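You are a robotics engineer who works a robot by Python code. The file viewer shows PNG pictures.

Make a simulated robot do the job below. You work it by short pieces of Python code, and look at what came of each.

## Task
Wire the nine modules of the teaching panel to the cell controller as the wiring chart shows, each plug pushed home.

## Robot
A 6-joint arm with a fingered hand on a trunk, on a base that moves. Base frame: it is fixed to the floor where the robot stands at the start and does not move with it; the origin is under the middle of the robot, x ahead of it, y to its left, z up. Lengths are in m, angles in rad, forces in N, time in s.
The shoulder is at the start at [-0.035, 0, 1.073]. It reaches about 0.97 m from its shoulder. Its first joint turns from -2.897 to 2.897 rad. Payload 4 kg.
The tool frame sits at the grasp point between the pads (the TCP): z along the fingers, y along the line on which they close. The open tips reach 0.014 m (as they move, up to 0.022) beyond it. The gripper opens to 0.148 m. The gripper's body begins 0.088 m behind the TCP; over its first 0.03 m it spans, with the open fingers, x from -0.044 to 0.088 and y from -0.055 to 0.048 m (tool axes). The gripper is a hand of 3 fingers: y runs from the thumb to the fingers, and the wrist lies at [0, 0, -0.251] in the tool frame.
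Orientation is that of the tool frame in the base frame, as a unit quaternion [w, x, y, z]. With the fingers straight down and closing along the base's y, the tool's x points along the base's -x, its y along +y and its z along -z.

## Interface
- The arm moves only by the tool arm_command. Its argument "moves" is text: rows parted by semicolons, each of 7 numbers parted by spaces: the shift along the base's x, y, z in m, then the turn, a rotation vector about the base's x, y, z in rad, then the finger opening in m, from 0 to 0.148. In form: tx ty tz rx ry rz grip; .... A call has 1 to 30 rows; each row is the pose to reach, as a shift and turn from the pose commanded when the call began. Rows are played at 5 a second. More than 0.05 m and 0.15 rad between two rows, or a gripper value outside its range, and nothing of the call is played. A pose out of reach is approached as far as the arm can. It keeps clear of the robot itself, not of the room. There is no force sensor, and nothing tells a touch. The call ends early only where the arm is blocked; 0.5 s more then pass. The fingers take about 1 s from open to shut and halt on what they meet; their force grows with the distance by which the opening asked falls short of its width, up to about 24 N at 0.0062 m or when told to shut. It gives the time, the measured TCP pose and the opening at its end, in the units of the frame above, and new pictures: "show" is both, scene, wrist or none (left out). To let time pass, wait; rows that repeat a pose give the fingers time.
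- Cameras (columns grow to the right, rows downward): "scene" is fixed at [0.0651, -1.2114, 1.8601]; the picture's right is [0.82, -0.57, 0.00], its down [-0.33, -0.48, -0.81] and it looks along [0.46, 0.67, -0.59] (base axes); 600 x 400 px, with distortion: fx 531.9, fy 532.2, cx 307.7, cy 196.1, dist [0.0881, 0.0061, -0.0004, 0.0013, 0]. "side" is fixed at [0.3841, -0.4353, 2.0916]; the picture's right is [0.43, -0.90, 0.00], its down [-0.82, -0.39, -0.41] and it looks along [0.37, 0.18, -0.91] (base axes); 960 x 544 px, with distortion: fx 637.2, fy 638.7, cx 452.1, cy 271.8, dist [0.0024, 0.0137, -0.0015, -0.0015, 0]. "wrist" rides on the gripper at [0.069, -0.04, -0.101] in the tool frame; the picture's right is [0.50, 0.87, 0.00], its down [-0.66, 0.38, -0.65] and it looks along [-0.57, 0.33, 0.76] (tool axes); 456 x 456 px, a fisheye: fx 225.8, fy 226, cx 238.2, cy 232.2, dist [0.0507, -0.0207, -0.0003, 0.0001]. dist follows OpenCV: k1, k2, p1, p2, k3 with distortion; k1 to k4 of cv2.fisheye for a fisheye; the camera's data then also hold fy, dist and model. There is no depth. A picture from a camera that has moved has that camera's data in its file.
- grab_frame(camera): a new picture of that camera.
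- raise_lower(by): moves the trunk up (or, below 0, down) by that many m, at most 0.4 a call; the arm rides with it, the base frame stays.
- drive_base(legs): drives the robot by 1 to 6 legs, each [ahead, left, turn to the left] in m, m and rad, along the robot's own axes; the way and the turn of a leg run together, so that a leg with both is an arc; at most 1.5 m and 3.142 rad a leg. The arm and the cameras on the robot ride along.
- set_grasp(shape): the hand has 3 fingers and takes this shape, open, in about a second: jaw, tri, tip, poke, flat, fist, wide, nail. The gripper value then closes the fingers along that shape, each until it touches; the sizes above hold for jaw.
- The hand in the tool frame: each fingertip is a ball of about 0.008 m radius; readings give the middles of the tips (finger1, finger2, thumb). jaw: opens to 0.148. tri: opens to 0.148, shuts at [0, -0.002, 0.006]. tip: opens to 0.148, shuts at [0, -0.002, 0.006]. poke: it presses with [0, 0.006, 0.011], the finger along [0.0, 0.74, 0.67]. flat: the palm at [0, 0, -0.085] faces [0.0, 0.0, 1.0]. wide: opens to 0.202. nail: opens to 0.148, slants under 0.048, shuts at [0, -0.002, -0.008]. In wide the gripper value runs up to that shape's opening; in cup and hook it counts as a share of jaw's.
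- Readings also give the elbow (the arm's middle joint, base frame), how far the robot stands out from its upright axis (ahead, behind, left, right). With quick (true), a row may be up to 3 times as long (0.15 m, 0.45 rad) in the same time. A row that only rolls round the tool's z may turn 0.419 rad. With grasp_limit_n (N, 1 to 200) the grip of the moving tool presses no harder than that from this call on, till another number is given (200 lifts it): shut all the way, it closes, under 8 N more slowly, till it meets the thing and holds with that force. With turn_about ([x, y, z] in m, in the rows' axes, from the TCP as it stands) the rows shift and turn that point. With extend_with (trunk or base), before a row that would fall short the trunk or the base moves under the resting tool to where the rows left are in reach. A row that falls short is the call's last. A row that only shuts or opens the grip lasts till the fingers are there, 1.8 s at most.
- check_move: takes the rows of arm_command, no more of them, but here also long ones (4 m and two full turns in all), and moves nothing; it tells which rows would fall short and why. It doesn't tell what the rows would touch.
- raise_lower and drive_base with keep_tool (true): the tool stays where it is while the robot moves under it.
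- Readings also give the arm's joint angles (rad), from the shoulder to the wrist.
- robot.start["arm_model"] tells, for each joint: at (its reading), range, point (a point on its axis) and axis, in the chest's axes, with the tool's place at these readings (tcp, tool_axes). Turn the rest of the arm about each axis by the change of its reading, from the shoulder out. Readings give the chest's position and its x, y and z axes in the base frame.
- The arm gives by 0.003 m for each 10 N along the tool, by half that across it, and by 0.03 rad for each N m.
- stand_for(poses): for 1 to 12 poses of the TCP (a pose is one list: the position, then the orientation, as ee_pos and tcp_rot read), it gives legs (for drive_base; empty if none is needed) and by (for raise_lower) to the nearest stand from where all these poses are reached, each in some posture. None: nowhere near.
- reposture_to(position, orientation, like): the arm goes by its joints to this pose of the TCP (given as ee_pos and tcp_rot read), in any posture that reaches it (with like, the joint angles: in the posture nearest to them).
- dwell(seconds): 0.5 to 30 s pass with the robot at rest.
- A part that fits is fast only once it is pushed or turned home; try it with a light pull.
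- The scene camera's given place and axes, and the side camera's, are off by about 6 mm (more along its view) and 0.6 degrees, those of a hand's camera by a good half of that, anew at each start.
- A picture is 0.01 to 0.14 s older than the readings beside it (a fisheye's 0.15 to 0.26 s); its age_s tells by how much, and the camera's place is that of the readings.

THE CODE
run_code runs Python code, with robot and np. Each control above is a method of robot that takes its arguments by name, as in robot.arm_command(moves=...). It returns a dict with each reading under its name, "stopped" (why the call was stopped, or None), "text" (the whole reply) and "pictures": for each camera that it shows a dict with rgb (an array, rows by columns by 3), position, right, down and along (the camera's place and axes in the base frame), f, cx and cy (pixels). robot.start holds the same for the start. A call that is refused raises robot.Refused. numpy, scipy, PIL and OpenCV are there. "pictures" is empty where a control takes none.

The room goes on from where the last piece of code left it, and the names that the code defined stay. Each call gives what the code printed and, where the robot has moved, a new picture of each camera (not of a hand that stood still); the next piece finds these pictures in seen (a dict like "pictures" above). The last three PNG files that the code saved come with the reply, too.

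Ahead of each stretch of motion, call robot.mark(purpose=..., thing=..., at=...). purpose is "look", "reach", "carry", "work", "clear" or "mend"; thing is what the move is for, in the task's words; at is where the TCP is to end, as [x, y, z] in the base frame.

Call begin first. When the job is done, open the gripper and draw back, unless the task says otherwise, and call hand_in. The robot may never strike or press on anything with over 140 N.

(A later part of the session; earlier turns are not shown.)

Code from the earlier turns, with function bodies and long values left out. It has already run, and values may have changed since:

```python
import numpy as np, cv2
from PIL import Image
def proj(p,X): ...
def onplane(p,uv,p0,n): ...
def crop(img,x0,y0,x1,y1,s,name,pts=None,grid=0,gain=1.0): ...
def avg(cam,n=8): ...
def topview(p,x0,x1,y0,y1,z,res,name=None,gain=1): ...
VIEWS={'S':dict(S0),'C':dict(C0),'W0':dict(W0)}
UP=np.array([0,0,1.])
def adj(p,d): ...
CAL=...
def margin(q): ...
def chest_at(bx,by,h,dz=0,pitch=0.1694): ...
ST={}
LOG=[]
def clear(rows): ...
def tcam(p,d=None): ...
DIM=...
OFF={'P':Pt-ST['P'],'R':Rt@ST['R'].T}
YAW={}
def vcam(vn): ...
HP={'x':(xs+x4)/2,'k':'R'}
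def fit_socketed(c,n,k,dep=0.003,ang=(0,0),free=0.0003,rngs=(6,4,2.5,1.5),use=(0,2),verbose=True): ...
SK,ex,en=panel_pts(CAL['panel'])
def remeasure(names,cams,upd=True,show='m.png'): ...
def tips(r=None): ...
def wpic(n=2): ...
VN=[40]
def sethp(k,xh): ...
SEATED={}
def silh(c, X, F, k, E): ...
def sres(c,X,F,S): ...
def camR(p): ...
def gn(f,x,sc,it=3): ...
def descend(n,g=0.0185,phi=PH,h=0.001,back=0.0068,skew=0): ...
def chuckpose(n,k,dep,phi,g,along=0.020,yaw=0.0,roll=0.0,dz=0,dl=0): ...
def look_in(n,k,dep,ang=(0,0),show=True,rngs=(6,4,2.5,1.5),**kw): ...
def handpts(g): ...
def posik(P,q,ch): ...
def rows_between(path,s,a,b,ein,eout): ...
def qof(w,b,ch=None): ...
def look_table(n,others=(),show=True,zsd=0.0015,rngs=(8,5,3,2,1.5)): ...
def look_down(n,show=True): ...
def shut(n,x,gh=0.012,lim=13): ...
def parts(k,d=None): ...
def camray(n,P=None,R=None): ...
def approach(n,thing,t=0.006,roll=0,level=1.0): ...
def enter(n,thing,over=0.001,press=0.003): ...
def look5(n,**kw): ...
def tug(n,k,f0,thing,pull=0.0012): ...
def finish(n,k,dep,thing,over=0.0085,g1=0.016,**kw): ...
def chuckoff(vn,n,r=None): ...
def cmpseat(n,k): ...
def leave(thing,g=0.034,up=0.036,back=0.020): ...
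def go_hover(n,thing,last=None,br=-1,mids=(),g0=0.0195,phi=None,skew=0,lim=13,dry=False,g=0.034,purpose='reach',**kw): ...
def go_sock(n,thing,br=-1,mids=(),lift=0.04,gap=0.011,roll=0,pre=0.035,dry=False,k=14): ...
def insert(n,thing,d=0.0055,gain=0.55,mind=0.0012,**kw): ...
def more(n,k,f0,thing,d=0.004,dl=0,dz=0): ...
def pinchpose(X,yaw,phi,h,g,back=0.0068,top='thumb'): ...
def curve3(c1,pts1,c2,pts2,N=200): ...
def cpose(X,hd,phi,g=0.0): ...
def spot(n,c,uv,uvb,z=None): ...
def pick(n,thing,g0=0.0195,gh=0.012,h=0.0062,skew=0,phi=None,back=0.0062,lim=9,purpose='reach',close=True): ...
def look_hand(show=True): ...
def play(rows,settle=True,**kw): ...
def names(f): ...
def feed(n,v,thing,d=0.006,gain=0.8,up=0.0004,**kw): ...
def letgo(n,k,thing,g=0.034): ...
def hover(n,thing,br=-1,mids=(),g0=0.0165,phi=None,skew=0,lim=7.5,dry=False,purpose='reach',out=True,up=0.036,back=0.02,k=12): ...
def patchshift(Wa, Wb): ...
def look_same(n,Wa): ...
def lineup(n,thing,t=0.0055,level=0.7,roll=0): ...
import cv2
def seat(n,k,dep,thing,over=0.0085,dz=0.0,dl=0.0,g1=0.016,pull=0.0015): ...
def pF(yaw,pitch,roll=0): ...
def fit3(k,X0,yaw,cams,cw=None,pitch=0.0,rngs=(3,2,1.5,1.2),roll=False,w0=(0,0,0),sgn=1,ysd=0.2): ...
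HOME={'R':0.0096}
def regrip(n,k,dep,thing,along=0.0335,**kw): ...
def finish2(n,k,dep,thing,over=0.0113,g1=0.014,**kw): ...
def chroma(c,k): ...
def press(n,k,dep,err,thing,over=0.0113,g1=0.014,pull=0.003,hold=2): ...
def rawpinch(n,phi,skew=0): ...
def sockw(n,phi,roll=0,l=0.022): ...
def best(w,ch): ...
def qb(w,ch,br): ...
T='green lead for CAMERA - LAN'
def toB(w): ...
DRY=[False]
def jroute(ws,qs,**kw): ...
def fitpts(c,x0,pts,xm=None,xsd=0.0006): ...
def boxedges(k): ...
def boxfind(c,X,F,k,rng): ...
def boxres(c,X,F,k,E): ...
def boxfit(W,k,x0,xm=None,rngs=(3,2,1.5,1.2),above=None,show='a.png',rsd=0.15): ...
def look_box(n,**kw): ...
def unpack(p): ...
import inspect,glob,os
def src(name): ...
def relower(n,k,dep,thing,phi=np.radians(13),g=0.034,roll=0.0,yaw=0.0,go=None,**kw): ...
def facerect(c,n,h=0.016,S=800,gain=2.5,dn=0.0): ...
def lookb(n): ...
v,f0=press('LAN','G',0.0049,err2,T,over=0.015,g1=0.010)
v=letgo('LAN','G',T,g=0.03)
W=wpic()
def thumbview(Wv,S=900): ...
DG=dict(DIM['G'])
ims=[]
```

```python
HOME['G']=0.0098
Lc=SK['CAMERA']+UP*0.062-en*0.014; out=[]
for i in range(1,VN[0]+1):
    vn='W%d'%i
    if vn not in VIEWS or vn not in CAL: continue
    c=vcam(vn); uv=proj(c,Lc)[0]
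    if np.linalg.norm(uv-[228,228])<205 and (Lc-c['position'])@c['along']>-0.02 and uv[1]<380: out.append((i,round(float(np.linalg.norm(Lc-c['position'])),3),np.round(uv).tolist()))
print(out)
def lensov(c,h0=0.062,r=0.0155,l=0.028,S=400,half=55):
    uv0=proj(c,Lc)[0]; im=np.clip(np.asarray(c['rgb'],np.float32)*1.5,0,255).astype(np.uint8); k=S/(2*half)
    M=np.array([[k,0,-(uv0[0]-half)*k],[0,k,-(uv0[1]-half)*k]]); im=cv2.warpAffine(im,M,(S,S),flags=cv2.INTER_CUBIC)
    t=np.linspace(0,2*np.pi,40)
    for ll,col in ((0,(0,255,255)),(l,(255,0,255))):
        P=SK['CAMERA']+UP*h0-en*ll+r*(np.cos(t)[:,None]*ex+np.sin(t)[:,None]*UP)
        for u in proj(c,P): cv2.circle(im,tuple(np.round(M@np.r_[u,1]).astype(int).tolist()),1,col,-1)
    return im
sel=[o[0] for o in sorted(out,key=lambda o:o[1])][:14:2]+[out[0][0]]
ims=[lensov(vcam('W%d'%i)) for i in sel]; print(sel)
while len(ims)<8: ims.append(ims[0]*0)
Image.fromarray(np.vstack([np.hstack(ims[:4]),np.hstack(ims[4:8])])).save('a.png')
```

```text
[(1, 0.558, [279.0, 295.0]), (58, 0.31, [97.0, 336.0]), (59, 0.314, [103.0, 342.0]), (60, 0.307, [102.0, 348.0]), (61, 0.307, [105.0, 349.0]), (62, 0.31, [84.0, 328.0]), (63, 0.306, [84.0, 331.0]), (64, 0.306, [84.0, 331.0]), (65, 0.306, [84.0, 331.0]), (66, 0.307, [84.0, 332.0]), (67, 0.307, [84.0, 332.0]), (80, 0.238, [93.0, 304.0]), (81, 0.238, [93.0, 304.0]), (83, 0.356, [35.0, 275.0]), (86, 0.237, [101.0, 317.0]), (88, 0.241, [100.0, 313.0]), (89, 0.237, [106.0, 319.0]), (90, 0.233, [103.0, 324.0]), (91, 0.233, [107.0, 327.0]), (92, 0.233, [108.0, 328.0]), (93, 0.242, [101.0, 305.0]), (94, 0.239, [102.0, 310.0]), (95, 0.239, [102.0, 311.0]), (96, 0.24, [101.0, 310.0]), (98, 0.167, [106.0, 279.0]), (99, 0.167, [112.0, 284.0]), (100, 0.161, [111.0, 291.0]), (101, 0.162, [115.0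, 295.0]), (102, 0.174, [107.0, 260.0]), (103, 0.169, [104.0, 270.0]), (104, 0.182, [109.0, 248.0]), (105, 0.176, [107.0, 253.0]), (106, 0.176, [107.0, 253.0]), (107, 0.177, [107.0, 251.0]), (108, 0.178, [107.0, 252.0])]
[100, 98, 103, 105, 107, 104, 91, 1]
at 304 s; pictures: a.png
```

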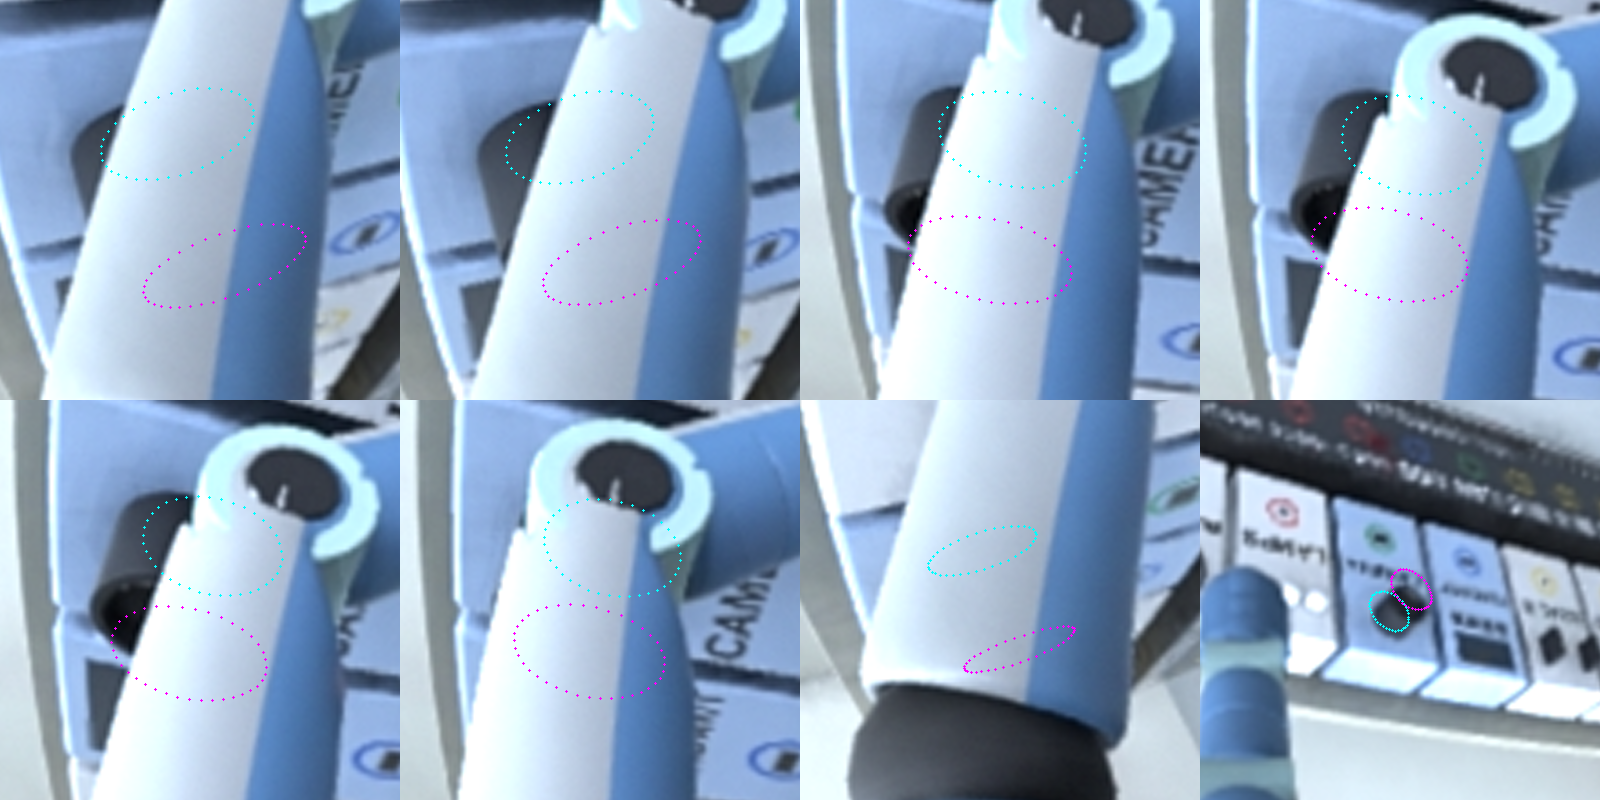

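```python
S=adj(avg('side',8),CAL['S']); C=adj(avg('scene',8),CAL['C']) if 'C' in CAL else None
print([k for k in CAL if not k.startswith('W')])
ims=[]
for h0,r,l in ((0.066,0.017,0.024),(0.067,0.015,0.024)):
    ims.append(np.hstack([lensov(S,h0,r,l,half=25),lensov(C,h0,r,l,half=20),lensov(vcam('W105'),h0,r,l),lensov(vcam('W1'),h0,r,l,half=20)]))
Image.fromarray(np.vstack(ims)).save('a.png')
```

```text
['S', 'C', 'panel', 'zp', 'Ba', 'Bb', 'Ga', 'Gb', 'R1a', 'R1b', 'R2a', 'R2b', 'R3a', 'R3b', 'Y1a', 'Y1b', 'Y2a', 'Y2b', 'Y3a', 'Y3b', 'Y4a', 'Y4b', 'R3b0']
at 304 s; pictures: a.png
```

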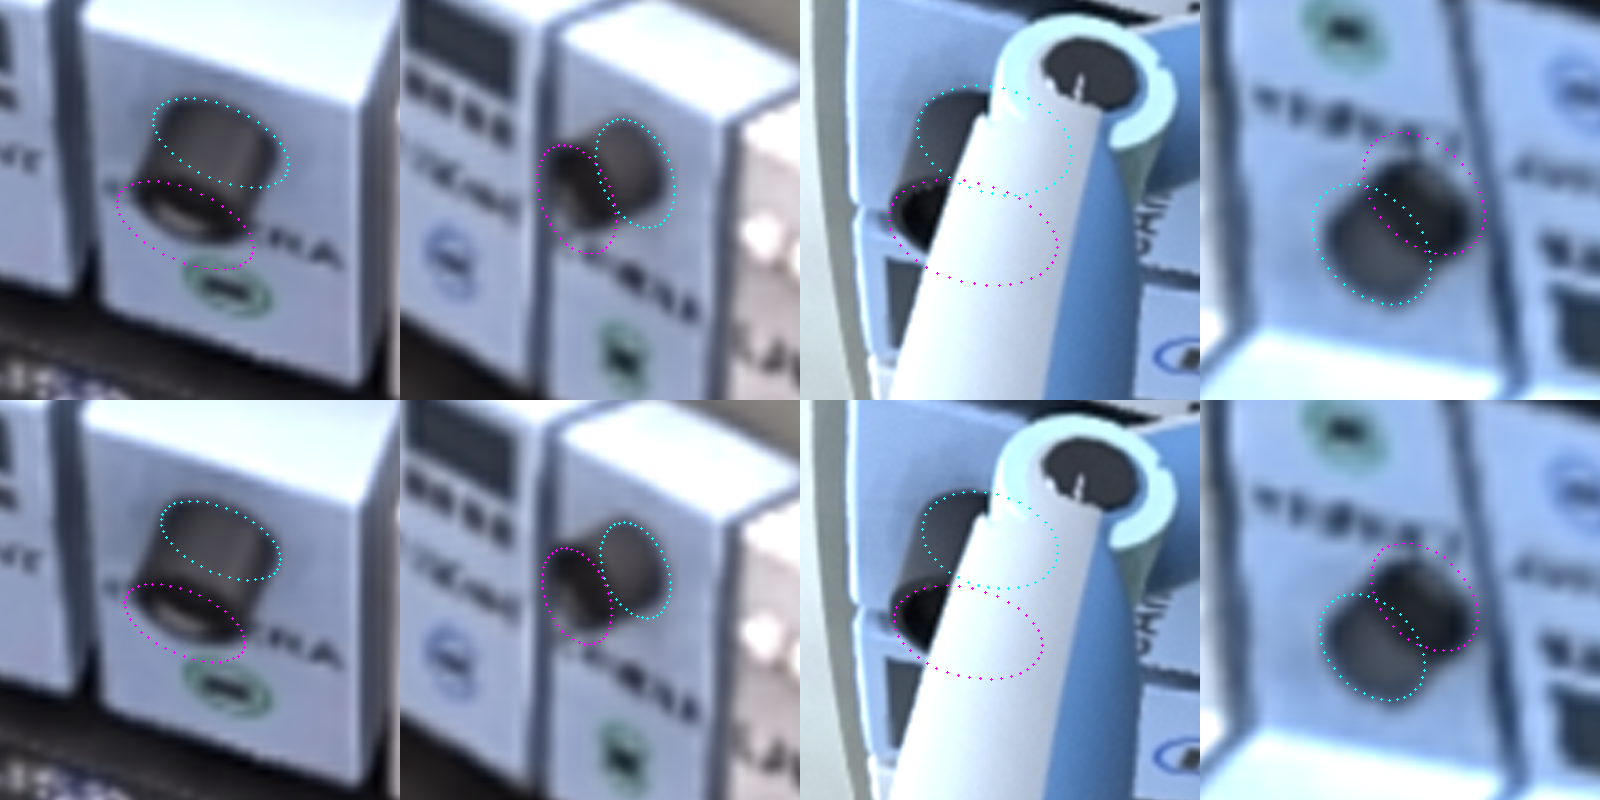

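```python
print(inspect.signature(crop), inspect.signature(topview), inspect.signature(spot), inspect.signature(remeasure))
def zoom(c,x0,y0,x1,y1,k,gain=1.2):
    im=np.clip(np.asarray(c['rgb'],np.float32)*gain,0,255).astype(np.uint8)[y0:y1,x0:x1]; im=cv2.resize(im,None,fx=k,fy=k,interpolation=cv2.INTER_CUBIC)
    for x in range((x0//10+1)*10,x1,10): cv2.putText(im,str(x),(int((x-x0+0.5)*k)-10,12),0,0.35,(0,255,255)); cv2.line(im,(int((x-x0+0.5)*k),14),(int((x-x0+0.5)*k),20),(0,255,255))
    for y in range((y0//10+1)*10,y1,10): cv2.putText(im,str(y),(0,int((y-y0+0.5)*k)+4),0,0.35,(0,255,255)); cv2.line(im,(24,int((y-y0+0.5)*k)),(30,int((y-y0+0.5)*k)),(0,255,255))
    return im
Image.fromarray(zoom(C,155,150,275,230,10)).save('a.png'); Image.fromarray(zoom(S,195,220,355,310,8)).save('b.png')
```

```text
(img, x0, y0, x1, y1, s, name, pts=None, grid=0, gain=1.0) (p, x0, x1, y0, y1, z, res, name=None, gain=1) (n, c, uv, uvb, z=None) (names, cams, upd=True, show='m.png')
at 304 s; pictures: a.png, b.png
```

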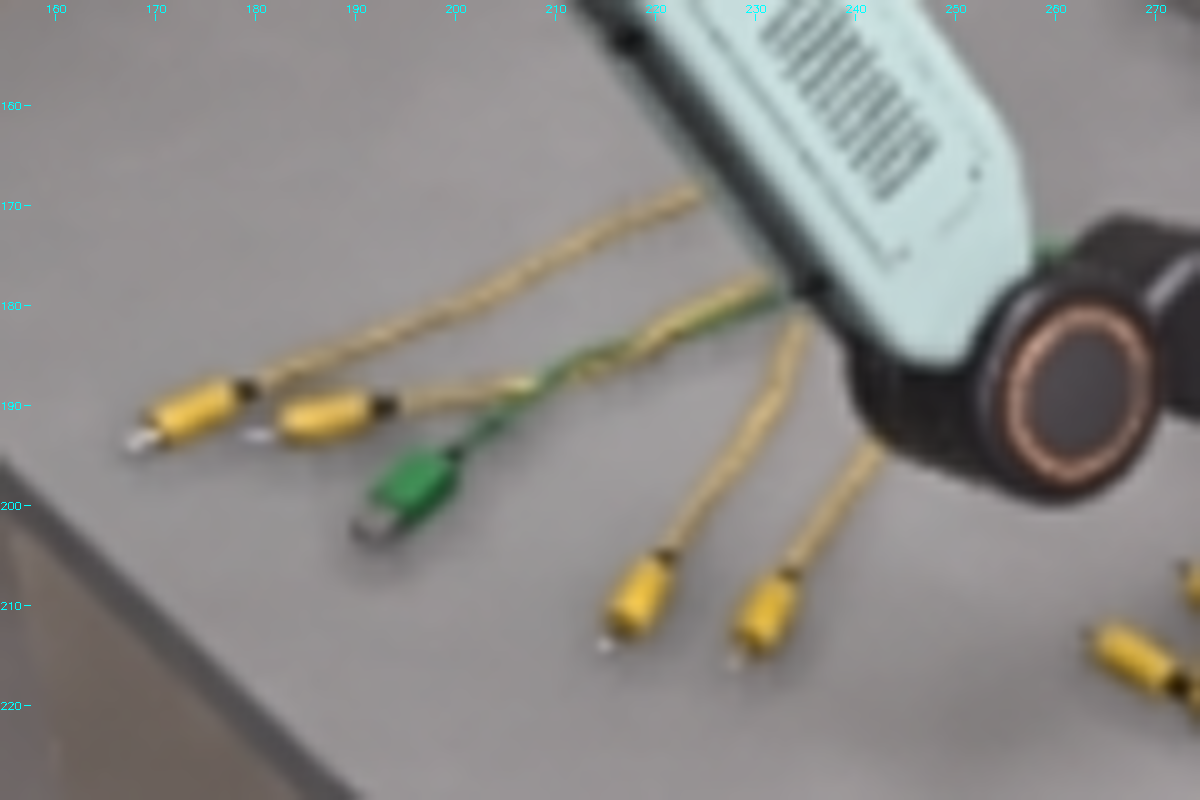

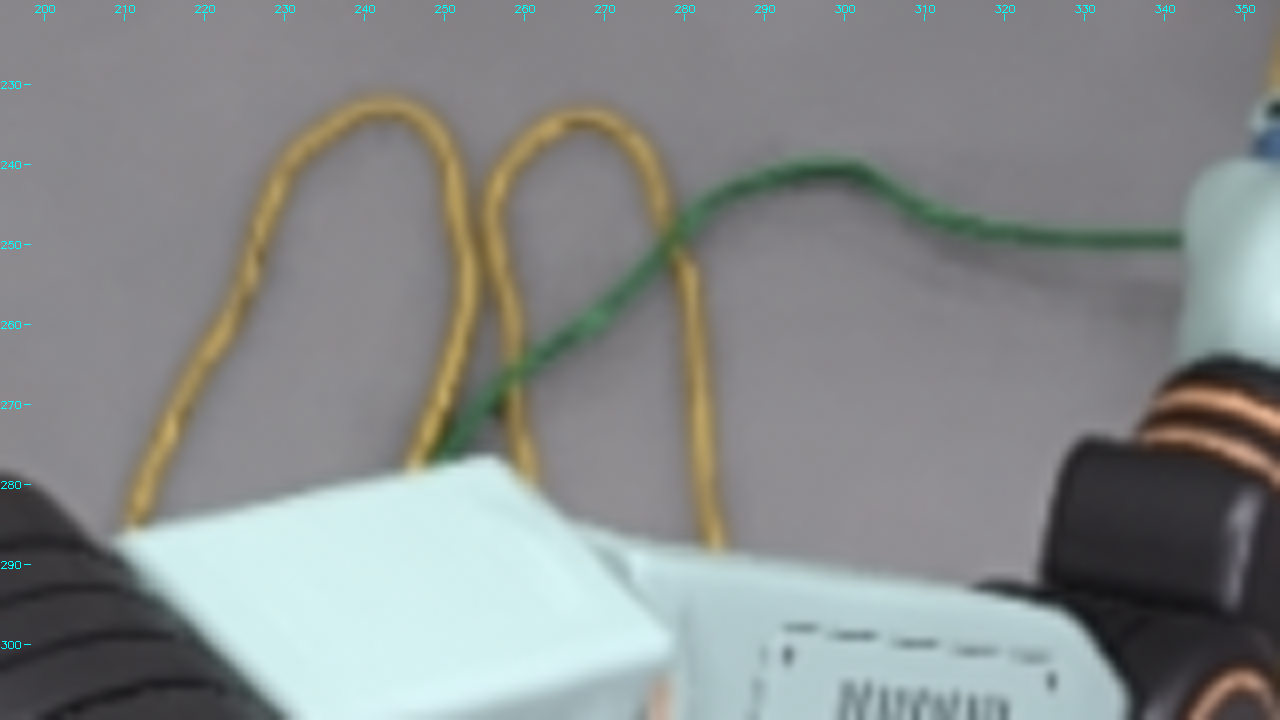

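```python
DIM['G']=dict(DIM['B']); DIM['G'].update(pl=0.0115,pw=0.0117,ph=0.008); DB=dict(DIM['G'])
spot('Gb',C,(195.7,198.0),(200,194.8)); print(CAL['Gb'],np.degrees(YAW['Gb']))
remeasure(['Gb'],[C],show='a.png'); print(CAL['Gb'],np.degrees(YAW['Gb']), proj(S,CAL['Gb']))
Xs=onplane(S,np.array([[228.,340.],[226.3,351.]]),np.array([0,0,0.827]),UP); print(Xs,np.degrees(np.arctan2(*(Xs[1]-Xs[0])[1::-1])))
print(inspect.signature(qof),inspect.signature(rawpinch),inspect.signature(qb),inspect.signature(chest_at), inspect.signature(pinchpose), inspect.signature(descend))
for br in (1,-1):
    for phi in (28,30,33,37):
        H=pinchpose(CAL['Gb'],YAW['Gb'],np.radians(phi),0.002,0.022,back=0.008)
        try:
            q=qof(H,br); print(br,phi,np.round(q,2),'margin %.2f'%margin(q))
        except Exception as e: print(br,phi,e)
```

```text
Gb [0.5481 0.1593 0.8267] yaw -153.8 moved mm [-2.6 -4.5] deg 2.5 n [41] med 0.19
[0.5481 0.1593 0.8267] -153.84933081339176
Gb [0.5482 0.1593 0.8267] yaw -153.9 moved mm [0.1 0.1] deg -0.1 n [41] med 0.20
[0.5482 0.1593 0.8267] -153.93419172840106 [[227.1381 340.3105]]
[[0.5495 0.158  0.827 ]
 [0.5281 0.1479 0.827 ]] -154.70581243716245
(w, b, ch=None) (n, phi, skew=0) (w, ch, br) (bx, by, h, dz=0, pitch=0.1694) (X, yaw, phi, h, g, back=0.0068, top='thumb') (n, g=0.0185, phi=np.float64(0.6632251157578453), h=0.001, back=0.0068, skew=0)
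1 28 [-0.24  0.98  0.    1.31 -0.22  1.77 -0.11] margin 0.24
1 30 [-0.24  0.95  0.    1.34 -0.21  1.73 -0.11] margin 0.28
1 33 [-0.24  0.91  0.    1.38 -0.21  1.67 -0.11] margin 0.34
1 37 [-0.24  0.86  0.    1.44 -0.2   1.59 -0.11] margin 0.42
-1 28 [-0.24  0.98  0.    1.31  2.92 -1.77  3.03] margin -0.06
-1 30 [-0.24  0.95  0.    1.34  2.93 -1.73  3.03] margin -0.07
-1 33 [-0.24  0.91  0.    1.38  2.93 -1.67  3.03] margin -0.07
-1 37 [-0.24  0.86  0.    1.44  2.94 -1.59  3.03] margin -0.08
at 304 s; pictures: a.png
```

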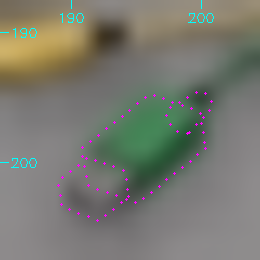

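```python
src('jroute0'); src('report'); src('posik')
DRY[0]=True
rows=hover('Gb',T,br=1,mids=[(0.76,0.10,0.97)],g0=0.022,phi=np.radians(30),lim=7.9,dry=True)
print('head',[round(float(np.degrees(np.arctan2(r_[1][1,2],r_[1][0,2])))) for r_ in rows])
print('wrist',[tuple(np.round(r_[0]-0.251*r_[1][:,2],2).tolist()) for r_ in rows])
DRY[0]=False
```

```text
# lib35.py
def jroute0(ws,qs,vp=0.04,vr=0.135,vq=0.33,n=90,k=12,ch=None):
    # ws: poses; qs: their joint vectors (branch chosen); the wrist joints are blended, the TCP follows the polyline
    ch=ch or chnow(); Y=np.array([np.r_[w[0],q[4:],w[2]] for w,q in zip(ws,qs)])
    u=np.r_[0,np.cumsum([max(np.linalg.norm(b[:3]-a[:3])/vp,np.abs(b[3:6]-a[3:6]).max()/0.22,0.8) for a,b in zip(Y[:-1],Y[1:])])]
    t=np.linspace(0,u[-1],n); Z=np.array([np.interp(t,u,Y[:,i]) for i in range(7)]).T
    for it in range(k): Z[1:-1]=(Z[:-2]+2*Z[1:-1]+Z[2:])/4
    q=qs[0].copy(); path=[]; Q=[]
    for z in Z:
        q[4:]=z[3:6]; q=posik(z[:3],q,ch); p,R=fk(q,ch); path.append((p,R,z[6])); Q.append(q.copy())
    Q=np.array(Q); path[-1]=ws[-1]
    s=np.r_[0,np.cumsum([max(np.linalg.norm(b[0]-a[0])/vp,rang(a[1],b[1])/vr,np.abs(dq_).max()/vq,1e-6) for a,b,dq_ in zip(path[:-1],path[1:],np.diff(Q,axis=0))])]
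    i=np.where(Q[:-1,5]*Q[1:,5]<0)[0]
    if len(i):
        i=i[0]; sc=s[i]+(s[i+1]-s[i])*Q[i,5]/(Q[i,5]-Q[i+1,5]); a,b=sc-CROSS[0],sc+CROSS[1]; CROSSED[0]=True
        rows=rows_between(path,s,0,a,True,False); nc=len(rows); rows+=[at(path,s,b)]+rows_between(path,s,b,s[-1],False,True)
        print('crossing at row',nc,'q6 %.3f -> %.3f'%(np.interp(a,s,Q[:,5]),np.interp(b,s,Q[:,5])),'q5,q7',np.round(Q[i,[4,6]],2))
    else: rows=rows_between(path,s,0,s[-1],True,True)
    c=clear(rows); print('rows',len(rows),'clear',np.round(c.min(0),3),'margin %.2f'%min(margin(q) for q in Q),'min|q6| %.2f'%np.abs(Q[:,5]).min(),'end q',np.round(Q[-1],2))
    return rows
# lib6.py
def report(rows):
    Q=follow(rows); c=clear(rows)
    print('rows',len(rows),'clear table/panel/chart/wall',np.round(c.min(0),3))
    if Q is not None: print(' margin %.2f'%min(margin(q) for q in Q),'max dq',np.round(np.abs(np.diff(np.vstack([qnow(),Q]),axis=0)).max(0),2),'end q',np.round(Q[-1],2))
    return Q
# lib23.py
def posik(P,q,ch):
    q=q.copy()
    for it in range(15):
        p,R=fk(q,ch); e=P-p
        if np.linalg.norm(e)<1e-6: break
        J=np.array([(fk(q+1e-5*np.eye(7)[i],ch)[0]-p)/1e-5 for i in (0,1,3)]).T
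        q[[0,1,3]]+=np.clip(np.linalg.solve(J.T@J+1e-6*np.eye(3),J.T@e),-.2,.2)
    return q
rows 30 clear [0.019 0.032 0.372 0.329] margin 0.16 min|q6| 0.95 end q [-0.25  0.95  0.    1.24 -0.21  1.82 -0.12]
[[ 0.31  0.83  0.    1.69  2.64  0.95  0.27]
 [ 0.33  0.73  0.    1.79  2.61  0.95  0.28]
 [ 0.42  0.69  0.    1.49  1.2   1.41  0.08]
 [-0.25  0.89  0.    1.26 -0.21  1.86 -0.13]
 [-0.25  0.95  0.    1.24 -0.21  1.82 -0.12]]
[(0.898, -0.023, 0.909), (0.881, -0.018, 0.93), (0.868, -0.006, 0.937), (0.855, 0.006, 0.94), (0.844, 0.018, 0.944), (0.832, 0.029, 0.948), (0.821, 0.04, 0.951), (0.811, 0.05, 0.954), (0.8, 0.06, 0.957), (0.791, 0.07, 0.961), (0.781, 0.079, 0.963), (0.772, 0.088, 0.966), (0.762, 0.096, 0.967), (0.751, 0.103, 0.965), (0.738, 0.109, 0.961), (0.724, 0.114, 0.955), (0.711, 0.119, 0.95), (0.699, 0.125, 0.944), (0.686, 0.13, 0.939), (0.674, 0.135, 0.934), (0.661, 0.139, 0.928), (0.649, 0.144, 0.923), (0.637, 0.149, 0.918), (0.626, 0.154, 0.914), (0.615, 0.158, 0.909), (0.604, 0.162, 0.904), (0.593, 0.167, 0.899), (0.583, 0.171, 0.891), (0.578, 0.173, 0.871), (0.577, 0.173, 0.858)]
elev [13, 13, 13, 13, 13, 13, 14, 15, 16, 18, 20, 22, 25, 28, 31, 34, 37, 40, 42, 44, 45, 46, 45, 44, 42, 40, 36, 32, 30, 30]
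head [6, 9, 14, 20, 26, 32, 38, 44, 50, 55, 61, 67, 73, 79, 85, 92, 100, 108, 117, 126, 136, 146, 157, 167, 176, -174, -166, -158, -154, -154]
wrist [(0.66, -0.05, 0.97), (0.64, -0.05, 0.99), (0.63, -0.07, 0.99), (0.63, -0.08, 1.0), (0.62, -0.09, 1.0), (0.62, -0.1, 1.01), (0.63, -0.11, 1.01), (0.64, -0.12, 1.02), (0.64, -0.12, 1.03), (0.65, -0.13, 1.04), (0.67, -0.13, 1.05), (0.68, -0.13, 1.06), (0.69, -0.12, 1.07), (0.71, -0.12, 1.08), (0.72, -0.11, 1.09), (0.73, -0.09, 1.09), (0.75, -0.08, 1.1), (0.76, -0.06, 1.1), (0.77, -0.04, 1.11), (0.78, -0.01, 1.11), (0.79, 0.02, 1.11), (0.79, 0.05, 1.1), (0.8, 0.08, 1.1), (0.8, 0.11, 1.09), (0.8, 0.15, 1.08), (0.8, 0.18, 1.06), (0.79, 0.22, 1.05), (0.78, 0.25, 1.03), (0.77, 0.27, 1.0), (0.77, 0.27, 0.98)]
at 304 s; pictures: none, as the robot has not moved
```

```python
print(np.round(clear(rows)[:,:2],3).T); src('clear')
spot('Y1b',C,(187,191),(193,190)); spot('Y1a',C,(173.7,190.5),(179,188.5)); remeasure(['Y2a','Y2b'],[C],show=None)
a=np.array([np.cos(YAW['Gb']),np.sin(YAW['Gb']),0]); l=np.cross(UP,a)
for n in ('Y1a','Y1b','Y2a','Y2b'):
    b=np.array([np.cos(YAW[n]),np.sin(YAW[n]),0])
    print(n,[np.round([(CAL[n]+b*s-CAL['Gb'])@a*1e3,(CAL[n]+b*s-CAL['Gb'])@l*1e3]).tolist() for s in (-0.023,0,0.026)])
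```

```text
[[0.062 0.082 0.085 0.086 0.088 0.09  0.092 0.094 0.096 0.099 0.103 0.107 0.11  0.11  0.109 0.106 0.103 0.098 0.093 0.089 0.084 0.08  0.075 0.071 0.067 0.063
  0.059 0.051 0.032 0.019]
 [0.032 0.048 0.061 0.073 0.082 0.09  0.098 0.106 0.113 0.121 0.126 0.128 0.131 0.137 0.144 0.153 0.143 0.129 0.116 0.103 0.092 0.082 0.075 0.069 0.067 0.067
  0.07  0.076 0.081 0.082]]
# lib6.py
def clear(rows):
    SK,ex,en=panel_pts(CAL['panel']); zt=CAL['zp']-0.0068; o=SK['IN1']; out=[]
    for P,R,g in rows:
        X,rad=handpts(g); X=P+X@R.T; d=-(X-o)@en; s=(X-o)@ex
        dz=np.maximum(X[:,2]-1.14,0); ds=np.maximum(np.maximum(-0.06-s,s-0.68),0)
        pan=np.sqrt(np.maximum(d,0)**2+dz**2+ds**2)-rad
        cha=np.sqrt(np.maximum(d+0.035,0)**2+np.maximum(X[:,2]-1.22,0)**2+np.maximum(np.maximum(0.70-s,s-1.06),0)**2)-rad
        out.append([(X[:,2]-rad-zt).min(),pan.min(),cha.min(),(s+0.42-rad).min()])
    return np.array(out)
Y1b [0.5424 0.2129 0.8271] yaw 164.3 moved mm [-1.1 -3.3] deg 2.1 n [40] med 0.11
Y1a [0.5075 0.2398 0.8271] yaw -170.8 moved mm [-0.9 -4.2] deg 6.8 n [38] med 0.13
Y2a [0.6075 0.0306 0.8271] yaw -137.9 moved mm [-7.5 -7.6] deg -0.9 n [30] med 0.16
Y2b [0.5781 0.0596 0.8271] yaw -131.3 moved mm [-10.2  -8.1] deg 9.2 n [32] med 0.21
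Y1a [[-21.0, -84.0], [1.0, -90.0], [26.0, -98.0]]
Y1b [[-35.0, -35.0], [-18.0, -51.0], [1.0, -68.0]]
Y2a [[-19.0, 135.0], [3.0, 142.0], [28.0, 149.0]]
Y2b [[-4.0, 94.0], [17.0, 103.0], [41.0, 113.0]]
at 304 s; pictures: none, as the robot has not moved
```

```python
PHI=np.radians(31)
hover('Gb',T,br=1,mids=[(0.76,0.10,0.97)],g0=0.022,phi=PHI,lim=7.9)
src('look_table'); 
r_=look_table('Gb'); print(r_)
W=wpic(); Image.fromarray(zoom(W,90,90,390,390,3,1.1)).save('b.png')
```

```text
rows 30 clear [0.019 0.032 0.372 0.329] margin 0.18 min|q6| 0.95 end q [-0.25  0.94  0.    1.26 -0.21  1.8  -0.12]
t 310.9 err [ 0.2 -1.4 -1. ] [ 6.  2. -1.] gap 0.0223 tips [[15.4, 9.3, 6.0], [-16.6, 10.0, 5.9], [-0.9, -19.4, 6.5]] q [-0.24, 0.94, 0.0, 1.26, -0.21, 1.8, -0.13]
t 311.1 err [ 0.2 -1.4 -0.8] [ 6.  2. -1.] gap 0.0223 tips [[15.4, 9.3, 6.0], [-16.6, 10.0, 5.9], [-0.9, -19.4, 6.5]] q [-0.24, 0.94, 0.0, 1.26, -0.21, 1.8, -0.13]
## missing look_table
W145 sd [3. 3. 3. 6. 6. 6.] {} med 0.00
true-cmd mm [ 1.1 -0.5  0.5] mrad [ 5.3  1.3 -1.7]
W145 Gb shift [ 3.3  2.  -0.2] yaw -154.7 (was -153.9) sd [ 1.1  1.6  1.4 20.7] med 0.15 36
(array([0.5515, 0.1613, 0.8265]), np.float64(-2.700494838796975))
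at 311 s; pictures: scene, wrist, side, a.png, b.png
```

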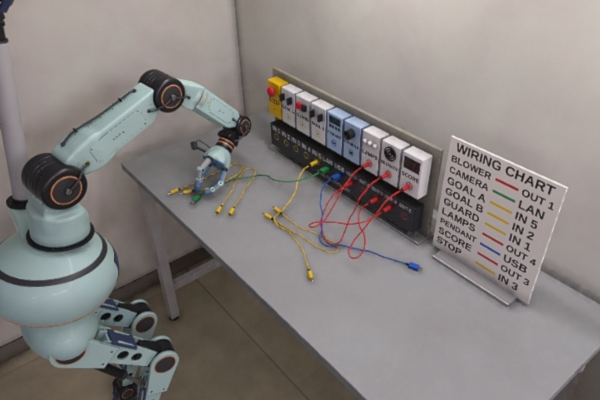

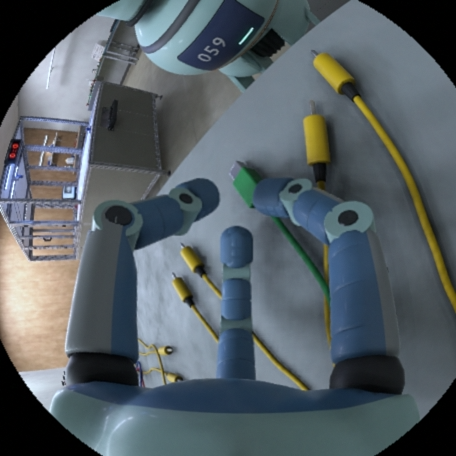

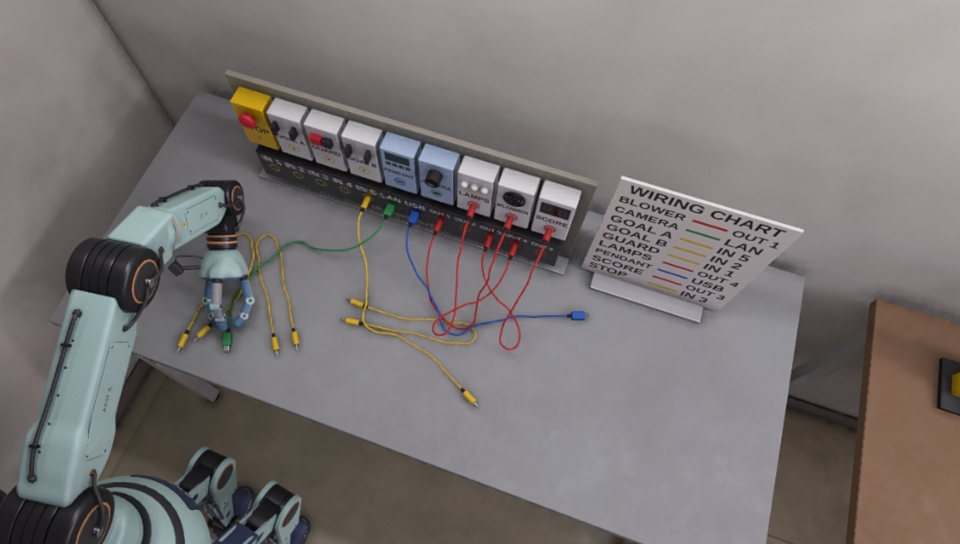

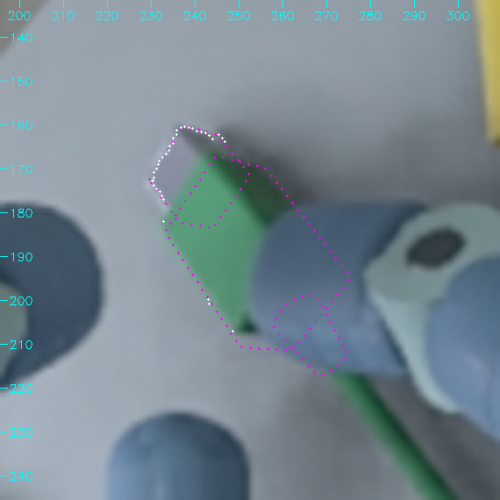

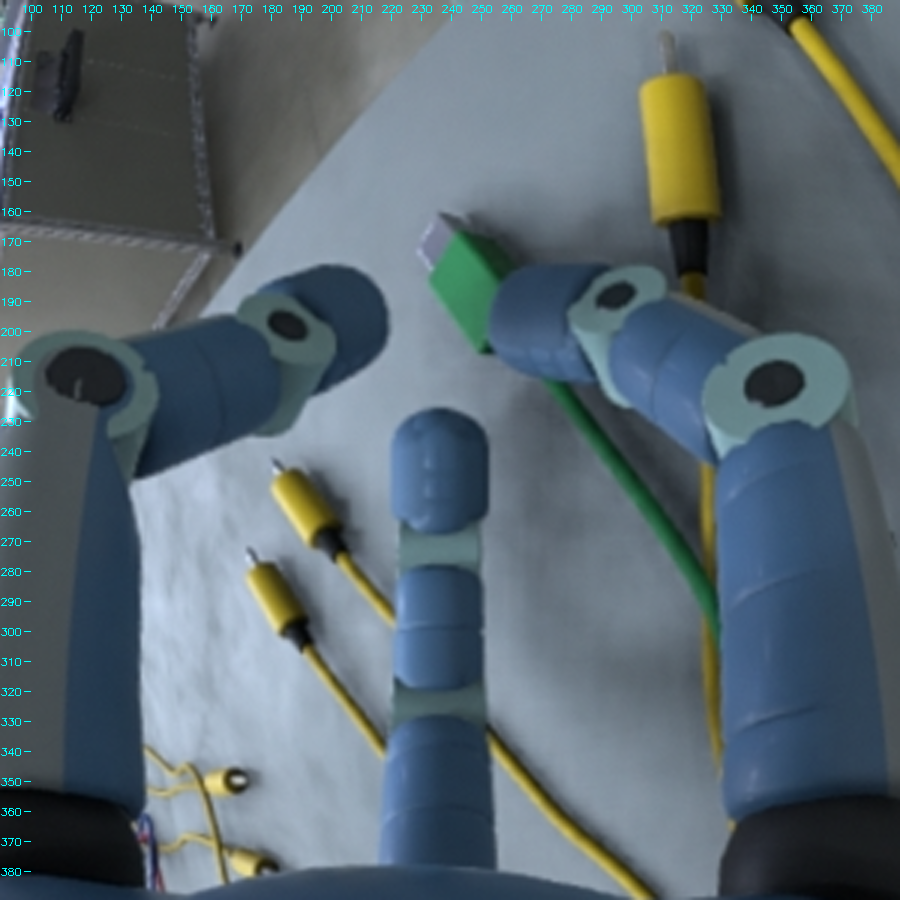

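```python
cw=vcam('W%d'%VN[0]); S=adj(avg('side',6),CAL['S'])
keepG=(CAL['Gb'].copy(),YAW['Gb'])
remeasure(['Gb'],[S],upd=False,show=None)
spot('Y1b',cw,(315.5,139),(319,172)); spot('Y1a',cw,(335,73),(348,90))
remeasure(['Y1a','Y1b','Y2a','Y2b'],[S,cw],show='a.png')
a=np.array([np.cos(YAW['Gb']),np.sin(YAW['Gb']),0]); l=np.cross(UP,a)
for n in ('Y1b',):
    b=np.array([np.cos(YAW[n]),np.sin(YAW[n]),0])
    print(n,[np.round([(CAL[n]+b*s-CAL['Gb'])@a*1e3,(CAL[n]+b*s-CAL['Gb'])@l*1e3]).tolist() for s in (-0.023,-0.013,0,0.013)])
def fingerpts(g):
    s=np.interp(g,[0.014,0.022],[0,1]); r=np.array([[50+4.6*0,0]])
    out=[]
    for ang in (30,150,270):
        d=np.array([np.cos(np.radians(ang)),np.sin(np.radians(ang)),0])
        J=[d*(0.008+g/2)+[0,0,0.006],d*(0.0215+0.0075*s)+[0,0,-0.0145],d*(0.045+0.0046*s)+[0,0,-0.039],d*0.038+[0,0,-0.088]]
        out.append(np.vstack([np.linspace(p,q,8) for p,q in zip(J[:-1],J[1:])]))
    return out
def plugclear(P,R,g,n):
    b=np.array([np.cos(YAW[n]),np.sin(YAW[n]),0]); ss=np.arange(-0.023,0.0131,0.002); rad=np.where(ss<-0.013,0.0034,0.006); X=CAL[n]+ss[:,None]*b
    return min((np.linalg.norm((P+f@R.T)[:,None]-X[None],axis=2)-rad-0.0082).min() for f in fingerpts(g))
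for sk_ in (0,-5,-10,5,10):
    for ph_ in (31,34):
        H=pinchpose(CAL['Gb'],YAW['Gb']+np.radians(sk_),np.radians(ph_),0.003,0.022,back=0.008); P_=H[0]+OFF['P']
        print(sk_,ph_,'TCP z %.4f'%P_[2],'clear Y1b open %.1f closed %.1f'%(plugclear(P_,H[1],0.022,'Y1b')*1e3,plugclear(P_,H[1],0.014,'Y1b')*1e3),'table: knuckle %.1f tip %.1f'%(((P_+fingerpts(0.022)[0][16]@H[1].T)[2]-0.0085-0.8205)*1e3,((P_+fingerpts(0.022)[0][0]@H[1].T)[2]-0.008-0.8205)*1e3))
```

```text
Gb [0.551  0.1611 0.8267] yaw -150.4 moved mm [-0.5 -0.2] deg 4.3 n [80] med 0.38
Y1b [0.5435 0.2161 0.8271] yaw 166.5 moved mm [1.2 0.2] deg -0.4 n [170] med 0.16
Y1a [0.5083 0.2431 0.8271] yaw -170.2 moved mm [-1.  -0.6] deg 3.7 n [146] med 0.19
Y1a [0.5084 0.2431 0.8271] yaw -170.2 moved mm [ 0. -0.] deg -0.0 n [65, 148] med 0.22
Y1b [0.5435 0.2161 0.8271] yaw 166.5 moved mm [ 0. -0.] deg 0.0 n [76, 174] med 0.21
Y2a [0.6118 0.0357 0.8271] yaw -137.1 moved mm [4.2 5.1] deg 0.9 n [57, 74] med 0.16
Y2b [0.5839 0.0668 0.8271] yaw -137.1 moved mm [5.8 7.1] deg -5.8 n [58, 80] med 0.21
Y1b [[-34.0, -39.0], [-26.0, -45.0], [-16.0, -53.0], [-6.0, -61.0]]
0 31 TCP z 0.8352 clear Y1b open -2.5 closed 1.9 table: knuckle 4.9 tip -4.6
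0 34 TCP z 0.8352 clear Y1b open -1.8 closed 2.7 table: knuckle 7.3 tip -4.6
-5 31 TCP z 0.8352 clear Y1b open 1.3 closed 5.7 table: knuckle 4.9 tip -4.6
-5 34 TCP z 0.8352 clear Y1b open 1.6 closed 6.2 table: knuckle 7.3 tip -4.6
-10 31 TCP z 0.8352 clear Y1b open 5.1 closed 9.5 table: knuckle 4.9 tip -4.6
-10 34 TCP z 0.8352 clear Y1b open 5.3 closed 9.8 table: knuckle 7.3 tip -4.6
5 31 TCP z 0.8352 clear Y1b open -5.9 closed -1.4 table: knuckle 4.9 tip -4.6
5 34 TCP z 0.8352 clear Y1b open -4.7 closed -0.3 table: knuckle 7.3 tip -4.6
10 31 TCP z 0.8352 clear Y1b open -6.9 closed -3.6 table: knuckle 4.8 tip -4.6
10 34 TCP z 0.8352 clear Y1b open -5.3 closed -2.0 table: knuckle 7.3 tip -4.6
at 311 s; pictures: a.png
```

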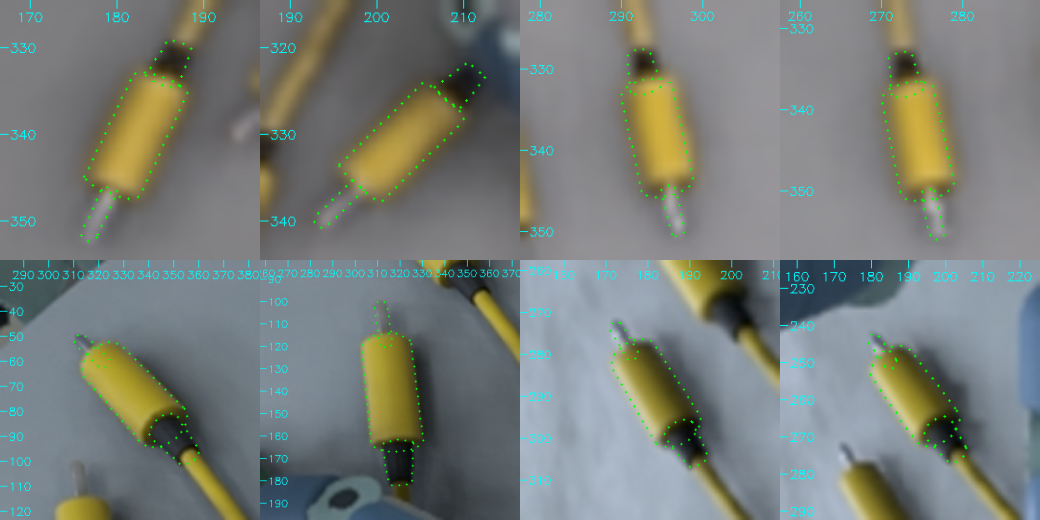

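```python
CAL['Gb']=keepG[0].copy(); YAW['Gb']=np.radians(-154.3)
x=pick('Gb',T,g0=0.022,h=0.0035,skew=-3 if False else np.radians(-3) if 'radians' not in inspect.getsource(np.radians.__class__) else -3,phi=PHI,back=0.008,lim=7.9,close=False) if False else None
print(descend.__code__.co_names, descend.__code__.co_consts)
rows=descend('Gb',g=0.022,h=0.0035,skew=-3,phi=PHI,back=0.008)
print([(np.round(r_[0],4).tolist(),round(float(np.degrees(np.arctan2(r_[1][1,2],r_[1][0,2]))),1)) for r_ in rows])
```

```text
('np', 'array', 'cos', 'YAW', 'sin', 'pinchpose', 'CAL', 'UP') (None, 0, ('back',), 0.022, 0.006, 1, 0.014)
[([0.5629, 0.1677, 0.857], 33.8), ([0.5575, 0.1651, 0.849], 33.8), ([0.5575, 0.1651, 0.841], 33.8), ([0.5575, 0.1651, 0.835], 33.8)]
at 311 s; pictures: none, as the robot has not moved
```

```python
rows=descend('Gb',g=0.022,h=0.0035,skew=np.radians(-3),phi=PHI,back=0.008)
print([(np.round(r_[0],4).tolist(),round(float(np.degrees(np.arctan2(r_[1][1,2],r_[1][0,2]))),1)) for r_ in rows], np.round(ST['P'],4))
assert abs(np.degrees(np.arctan2(rows[-1][1][1,2],rows[-1][1][0,2]))+157.3)<1
x=pick('Gb',T,g0=0.022,h=0.0035,skew=np.radians(-3),phi=PHI,back=0.008,lim=7.9,close=False)
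```

```text
[([0.5633, 0.168, 0.857], -157.2), ([0.5579, 0.1654, 0.849], -157.2), ([0.5579, 0.1654, 0.841], -157.2), ([0.5579, 0.1654, 0.835], -157.2)] [0.5771 0.1729 0.8582]
t 312.6 err [-0.1 -1.   1.2] [ 5. -1.  3.] gap 0.0219 tips [[15.8, 5.6, 5.3], [-16.5, 5.7, 4.8], [-0.9, -19.4, 6.5]] q [-0.22, 0.94, 0.0, 1.34, -0.18, 1.72, -0.09]
deflection 4.0
grip fit [-1.1  4.3 14.7] [29.9  4.9  0.7] pivot [-0.6  7.1  9.8] n 42 med 0.21
tips mid rel. plug: along -9.1 left 0.0 above 3.6
at 313 s; pictures: scene, wrist, side, d.png
```

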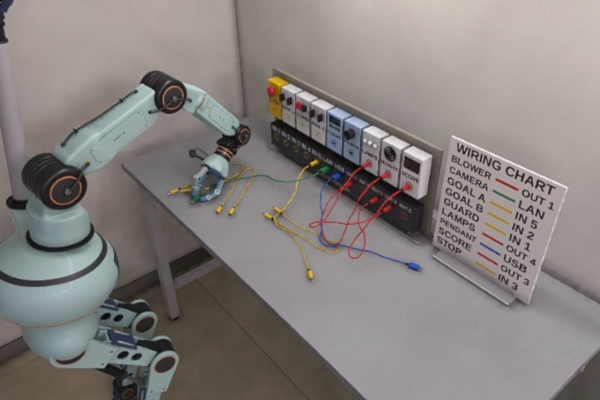

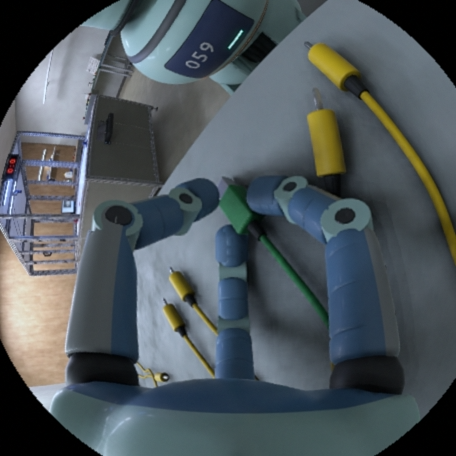

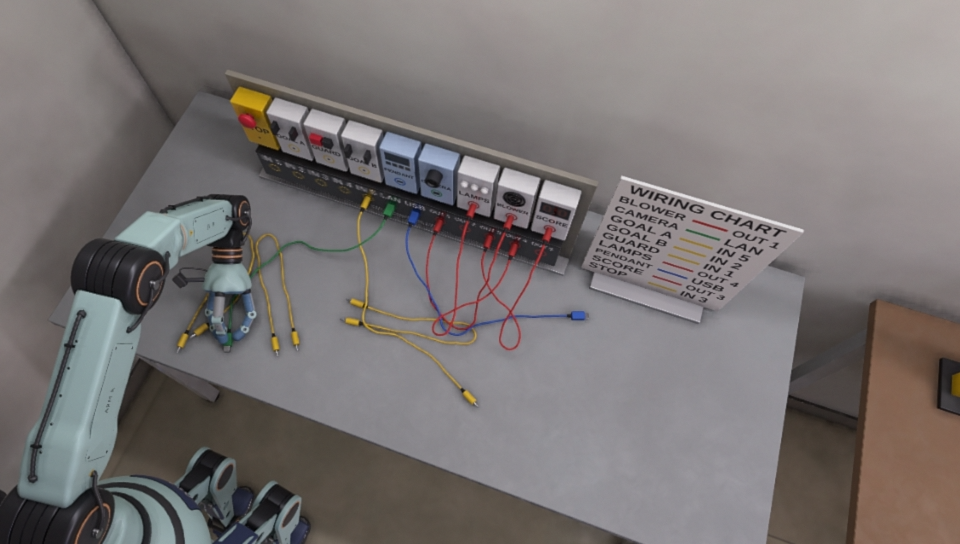

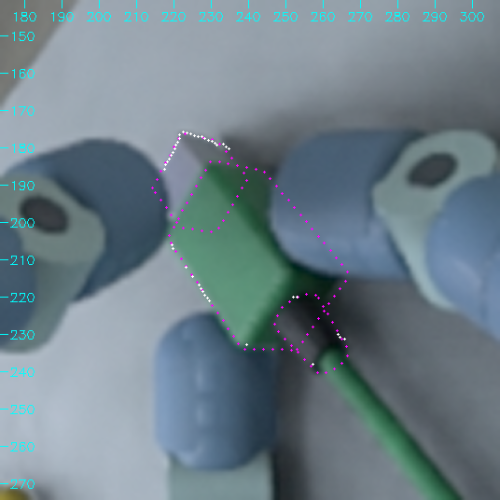

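```python
shut('Gb',x,0.0115,7.9); robot.grab_frame(camera='wrist')
DIM['G']=dict(DG); W=wpic(); x=boxfit(W,'G',HP['x']); sethp('G',x)
DRY[0]=True
rows=go_sock('CAMERA',T,br=1,mids=[(0.70,0.09,0.97)],lift=0.04,gap=0.014,dry=True); DRY[0]=False
print(np.round(clear(rows)[:,:2],3).T); print([tuple(np.round(r_[0],2).tolist()) for r_ in rows])
```

```text
t 313.5 err [ 1.  -2.3  1.6] [6. 0. 2.] gap 0.0133 tips [[14.1, 4.0, 5.0], [-14.7, 4.3, 4.7], [0.4, -8.3, 2.6]] q [-0.22, 0.94, 0.0, 1.34, -0.18, 1.72, -0.09]
box [-5.6  7.3 12.7] [ 6.4 31.8  2. ] sd [ 3.3  1.9  5.6 10.4  5.4  5.7] n [0 0 0 0 9 1 0 0 0 2] 9 med 0.39 tips rel [-9.1 -0.4  4.1]
rows 22 clear [0.013 0.032 0.307 0.254] margin -0.03 min|q6| 0.86 end q [ 0.25  0.67  0.    1.69 -2.88  0.86 -0.14]
elev [31, 32, 34, 34, 34, 33, 31, 29, 27, 24, 21, 18, 15, 13, 11, 9, 8, 7, 6, 6, 6, 5]
[[-0.22  0.94  0.    1.34 -0.18  1.72 -0.09]
 [-0.22  0.86  0.    1.36 -0.18  1.77 -0.09]
 [-0.41  0.62  0.    1.74 -1.26  1.44 -0.1 ]
 [ 0.28  0.62  0.    1.82 -2.92  0.93 -0.1 ]
 [ 0.25  0.67  0.    1.69 -2.88  0.86 -0.14]]
[[0.013 0.038 0.05  0.058 0.067 0.075 0.082 0.089 0.096 0.103 0.11  0.115 0.117 0.121 0.125 0.13  0.136 0.143 0.147 0.148 0.149 0.149]
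 [0.1   0.102 0.108 0.115 0.125 0.136 0.149 0.162 0.175 0.188 0.186 0.177 0.168 0.159 0.149 0.138 0.124 0.106 0.089 0.068 0.045 0.032]]
[(0.56, 0.17, 0.85), (0.57, 0.16, 0.88), (0.58, 0.15, 0.89), (0.59, 0.15, 0.9), (0.61, 0.14, 0.91), (0.62, 0.13, 0.92), (0.63, 0.13, 0.93), (0.65, 0.12, 0.94), (0.66, 0.11, 0.95), (0.68, 0.1, 0.96), (0.7, 0.09, 0.97), (0.71, 0.07, 0.97), (0.73, 0.05, 0.98), (0.75, 0.03, 0.98), (0.76, 0.01, 0.98), (0.78, -0.02, 0.99), (0.81, -0.05, 0.99), (0.83, -0.07, 1.0), (0.85, -0.1, 1.0), (0.87, -0.13, 1.01), (0.9, -0.13, 1.01), (0.91, -0.13, 1.01)]
at 314 s; pictures: scene, wrist, side, a.png
```

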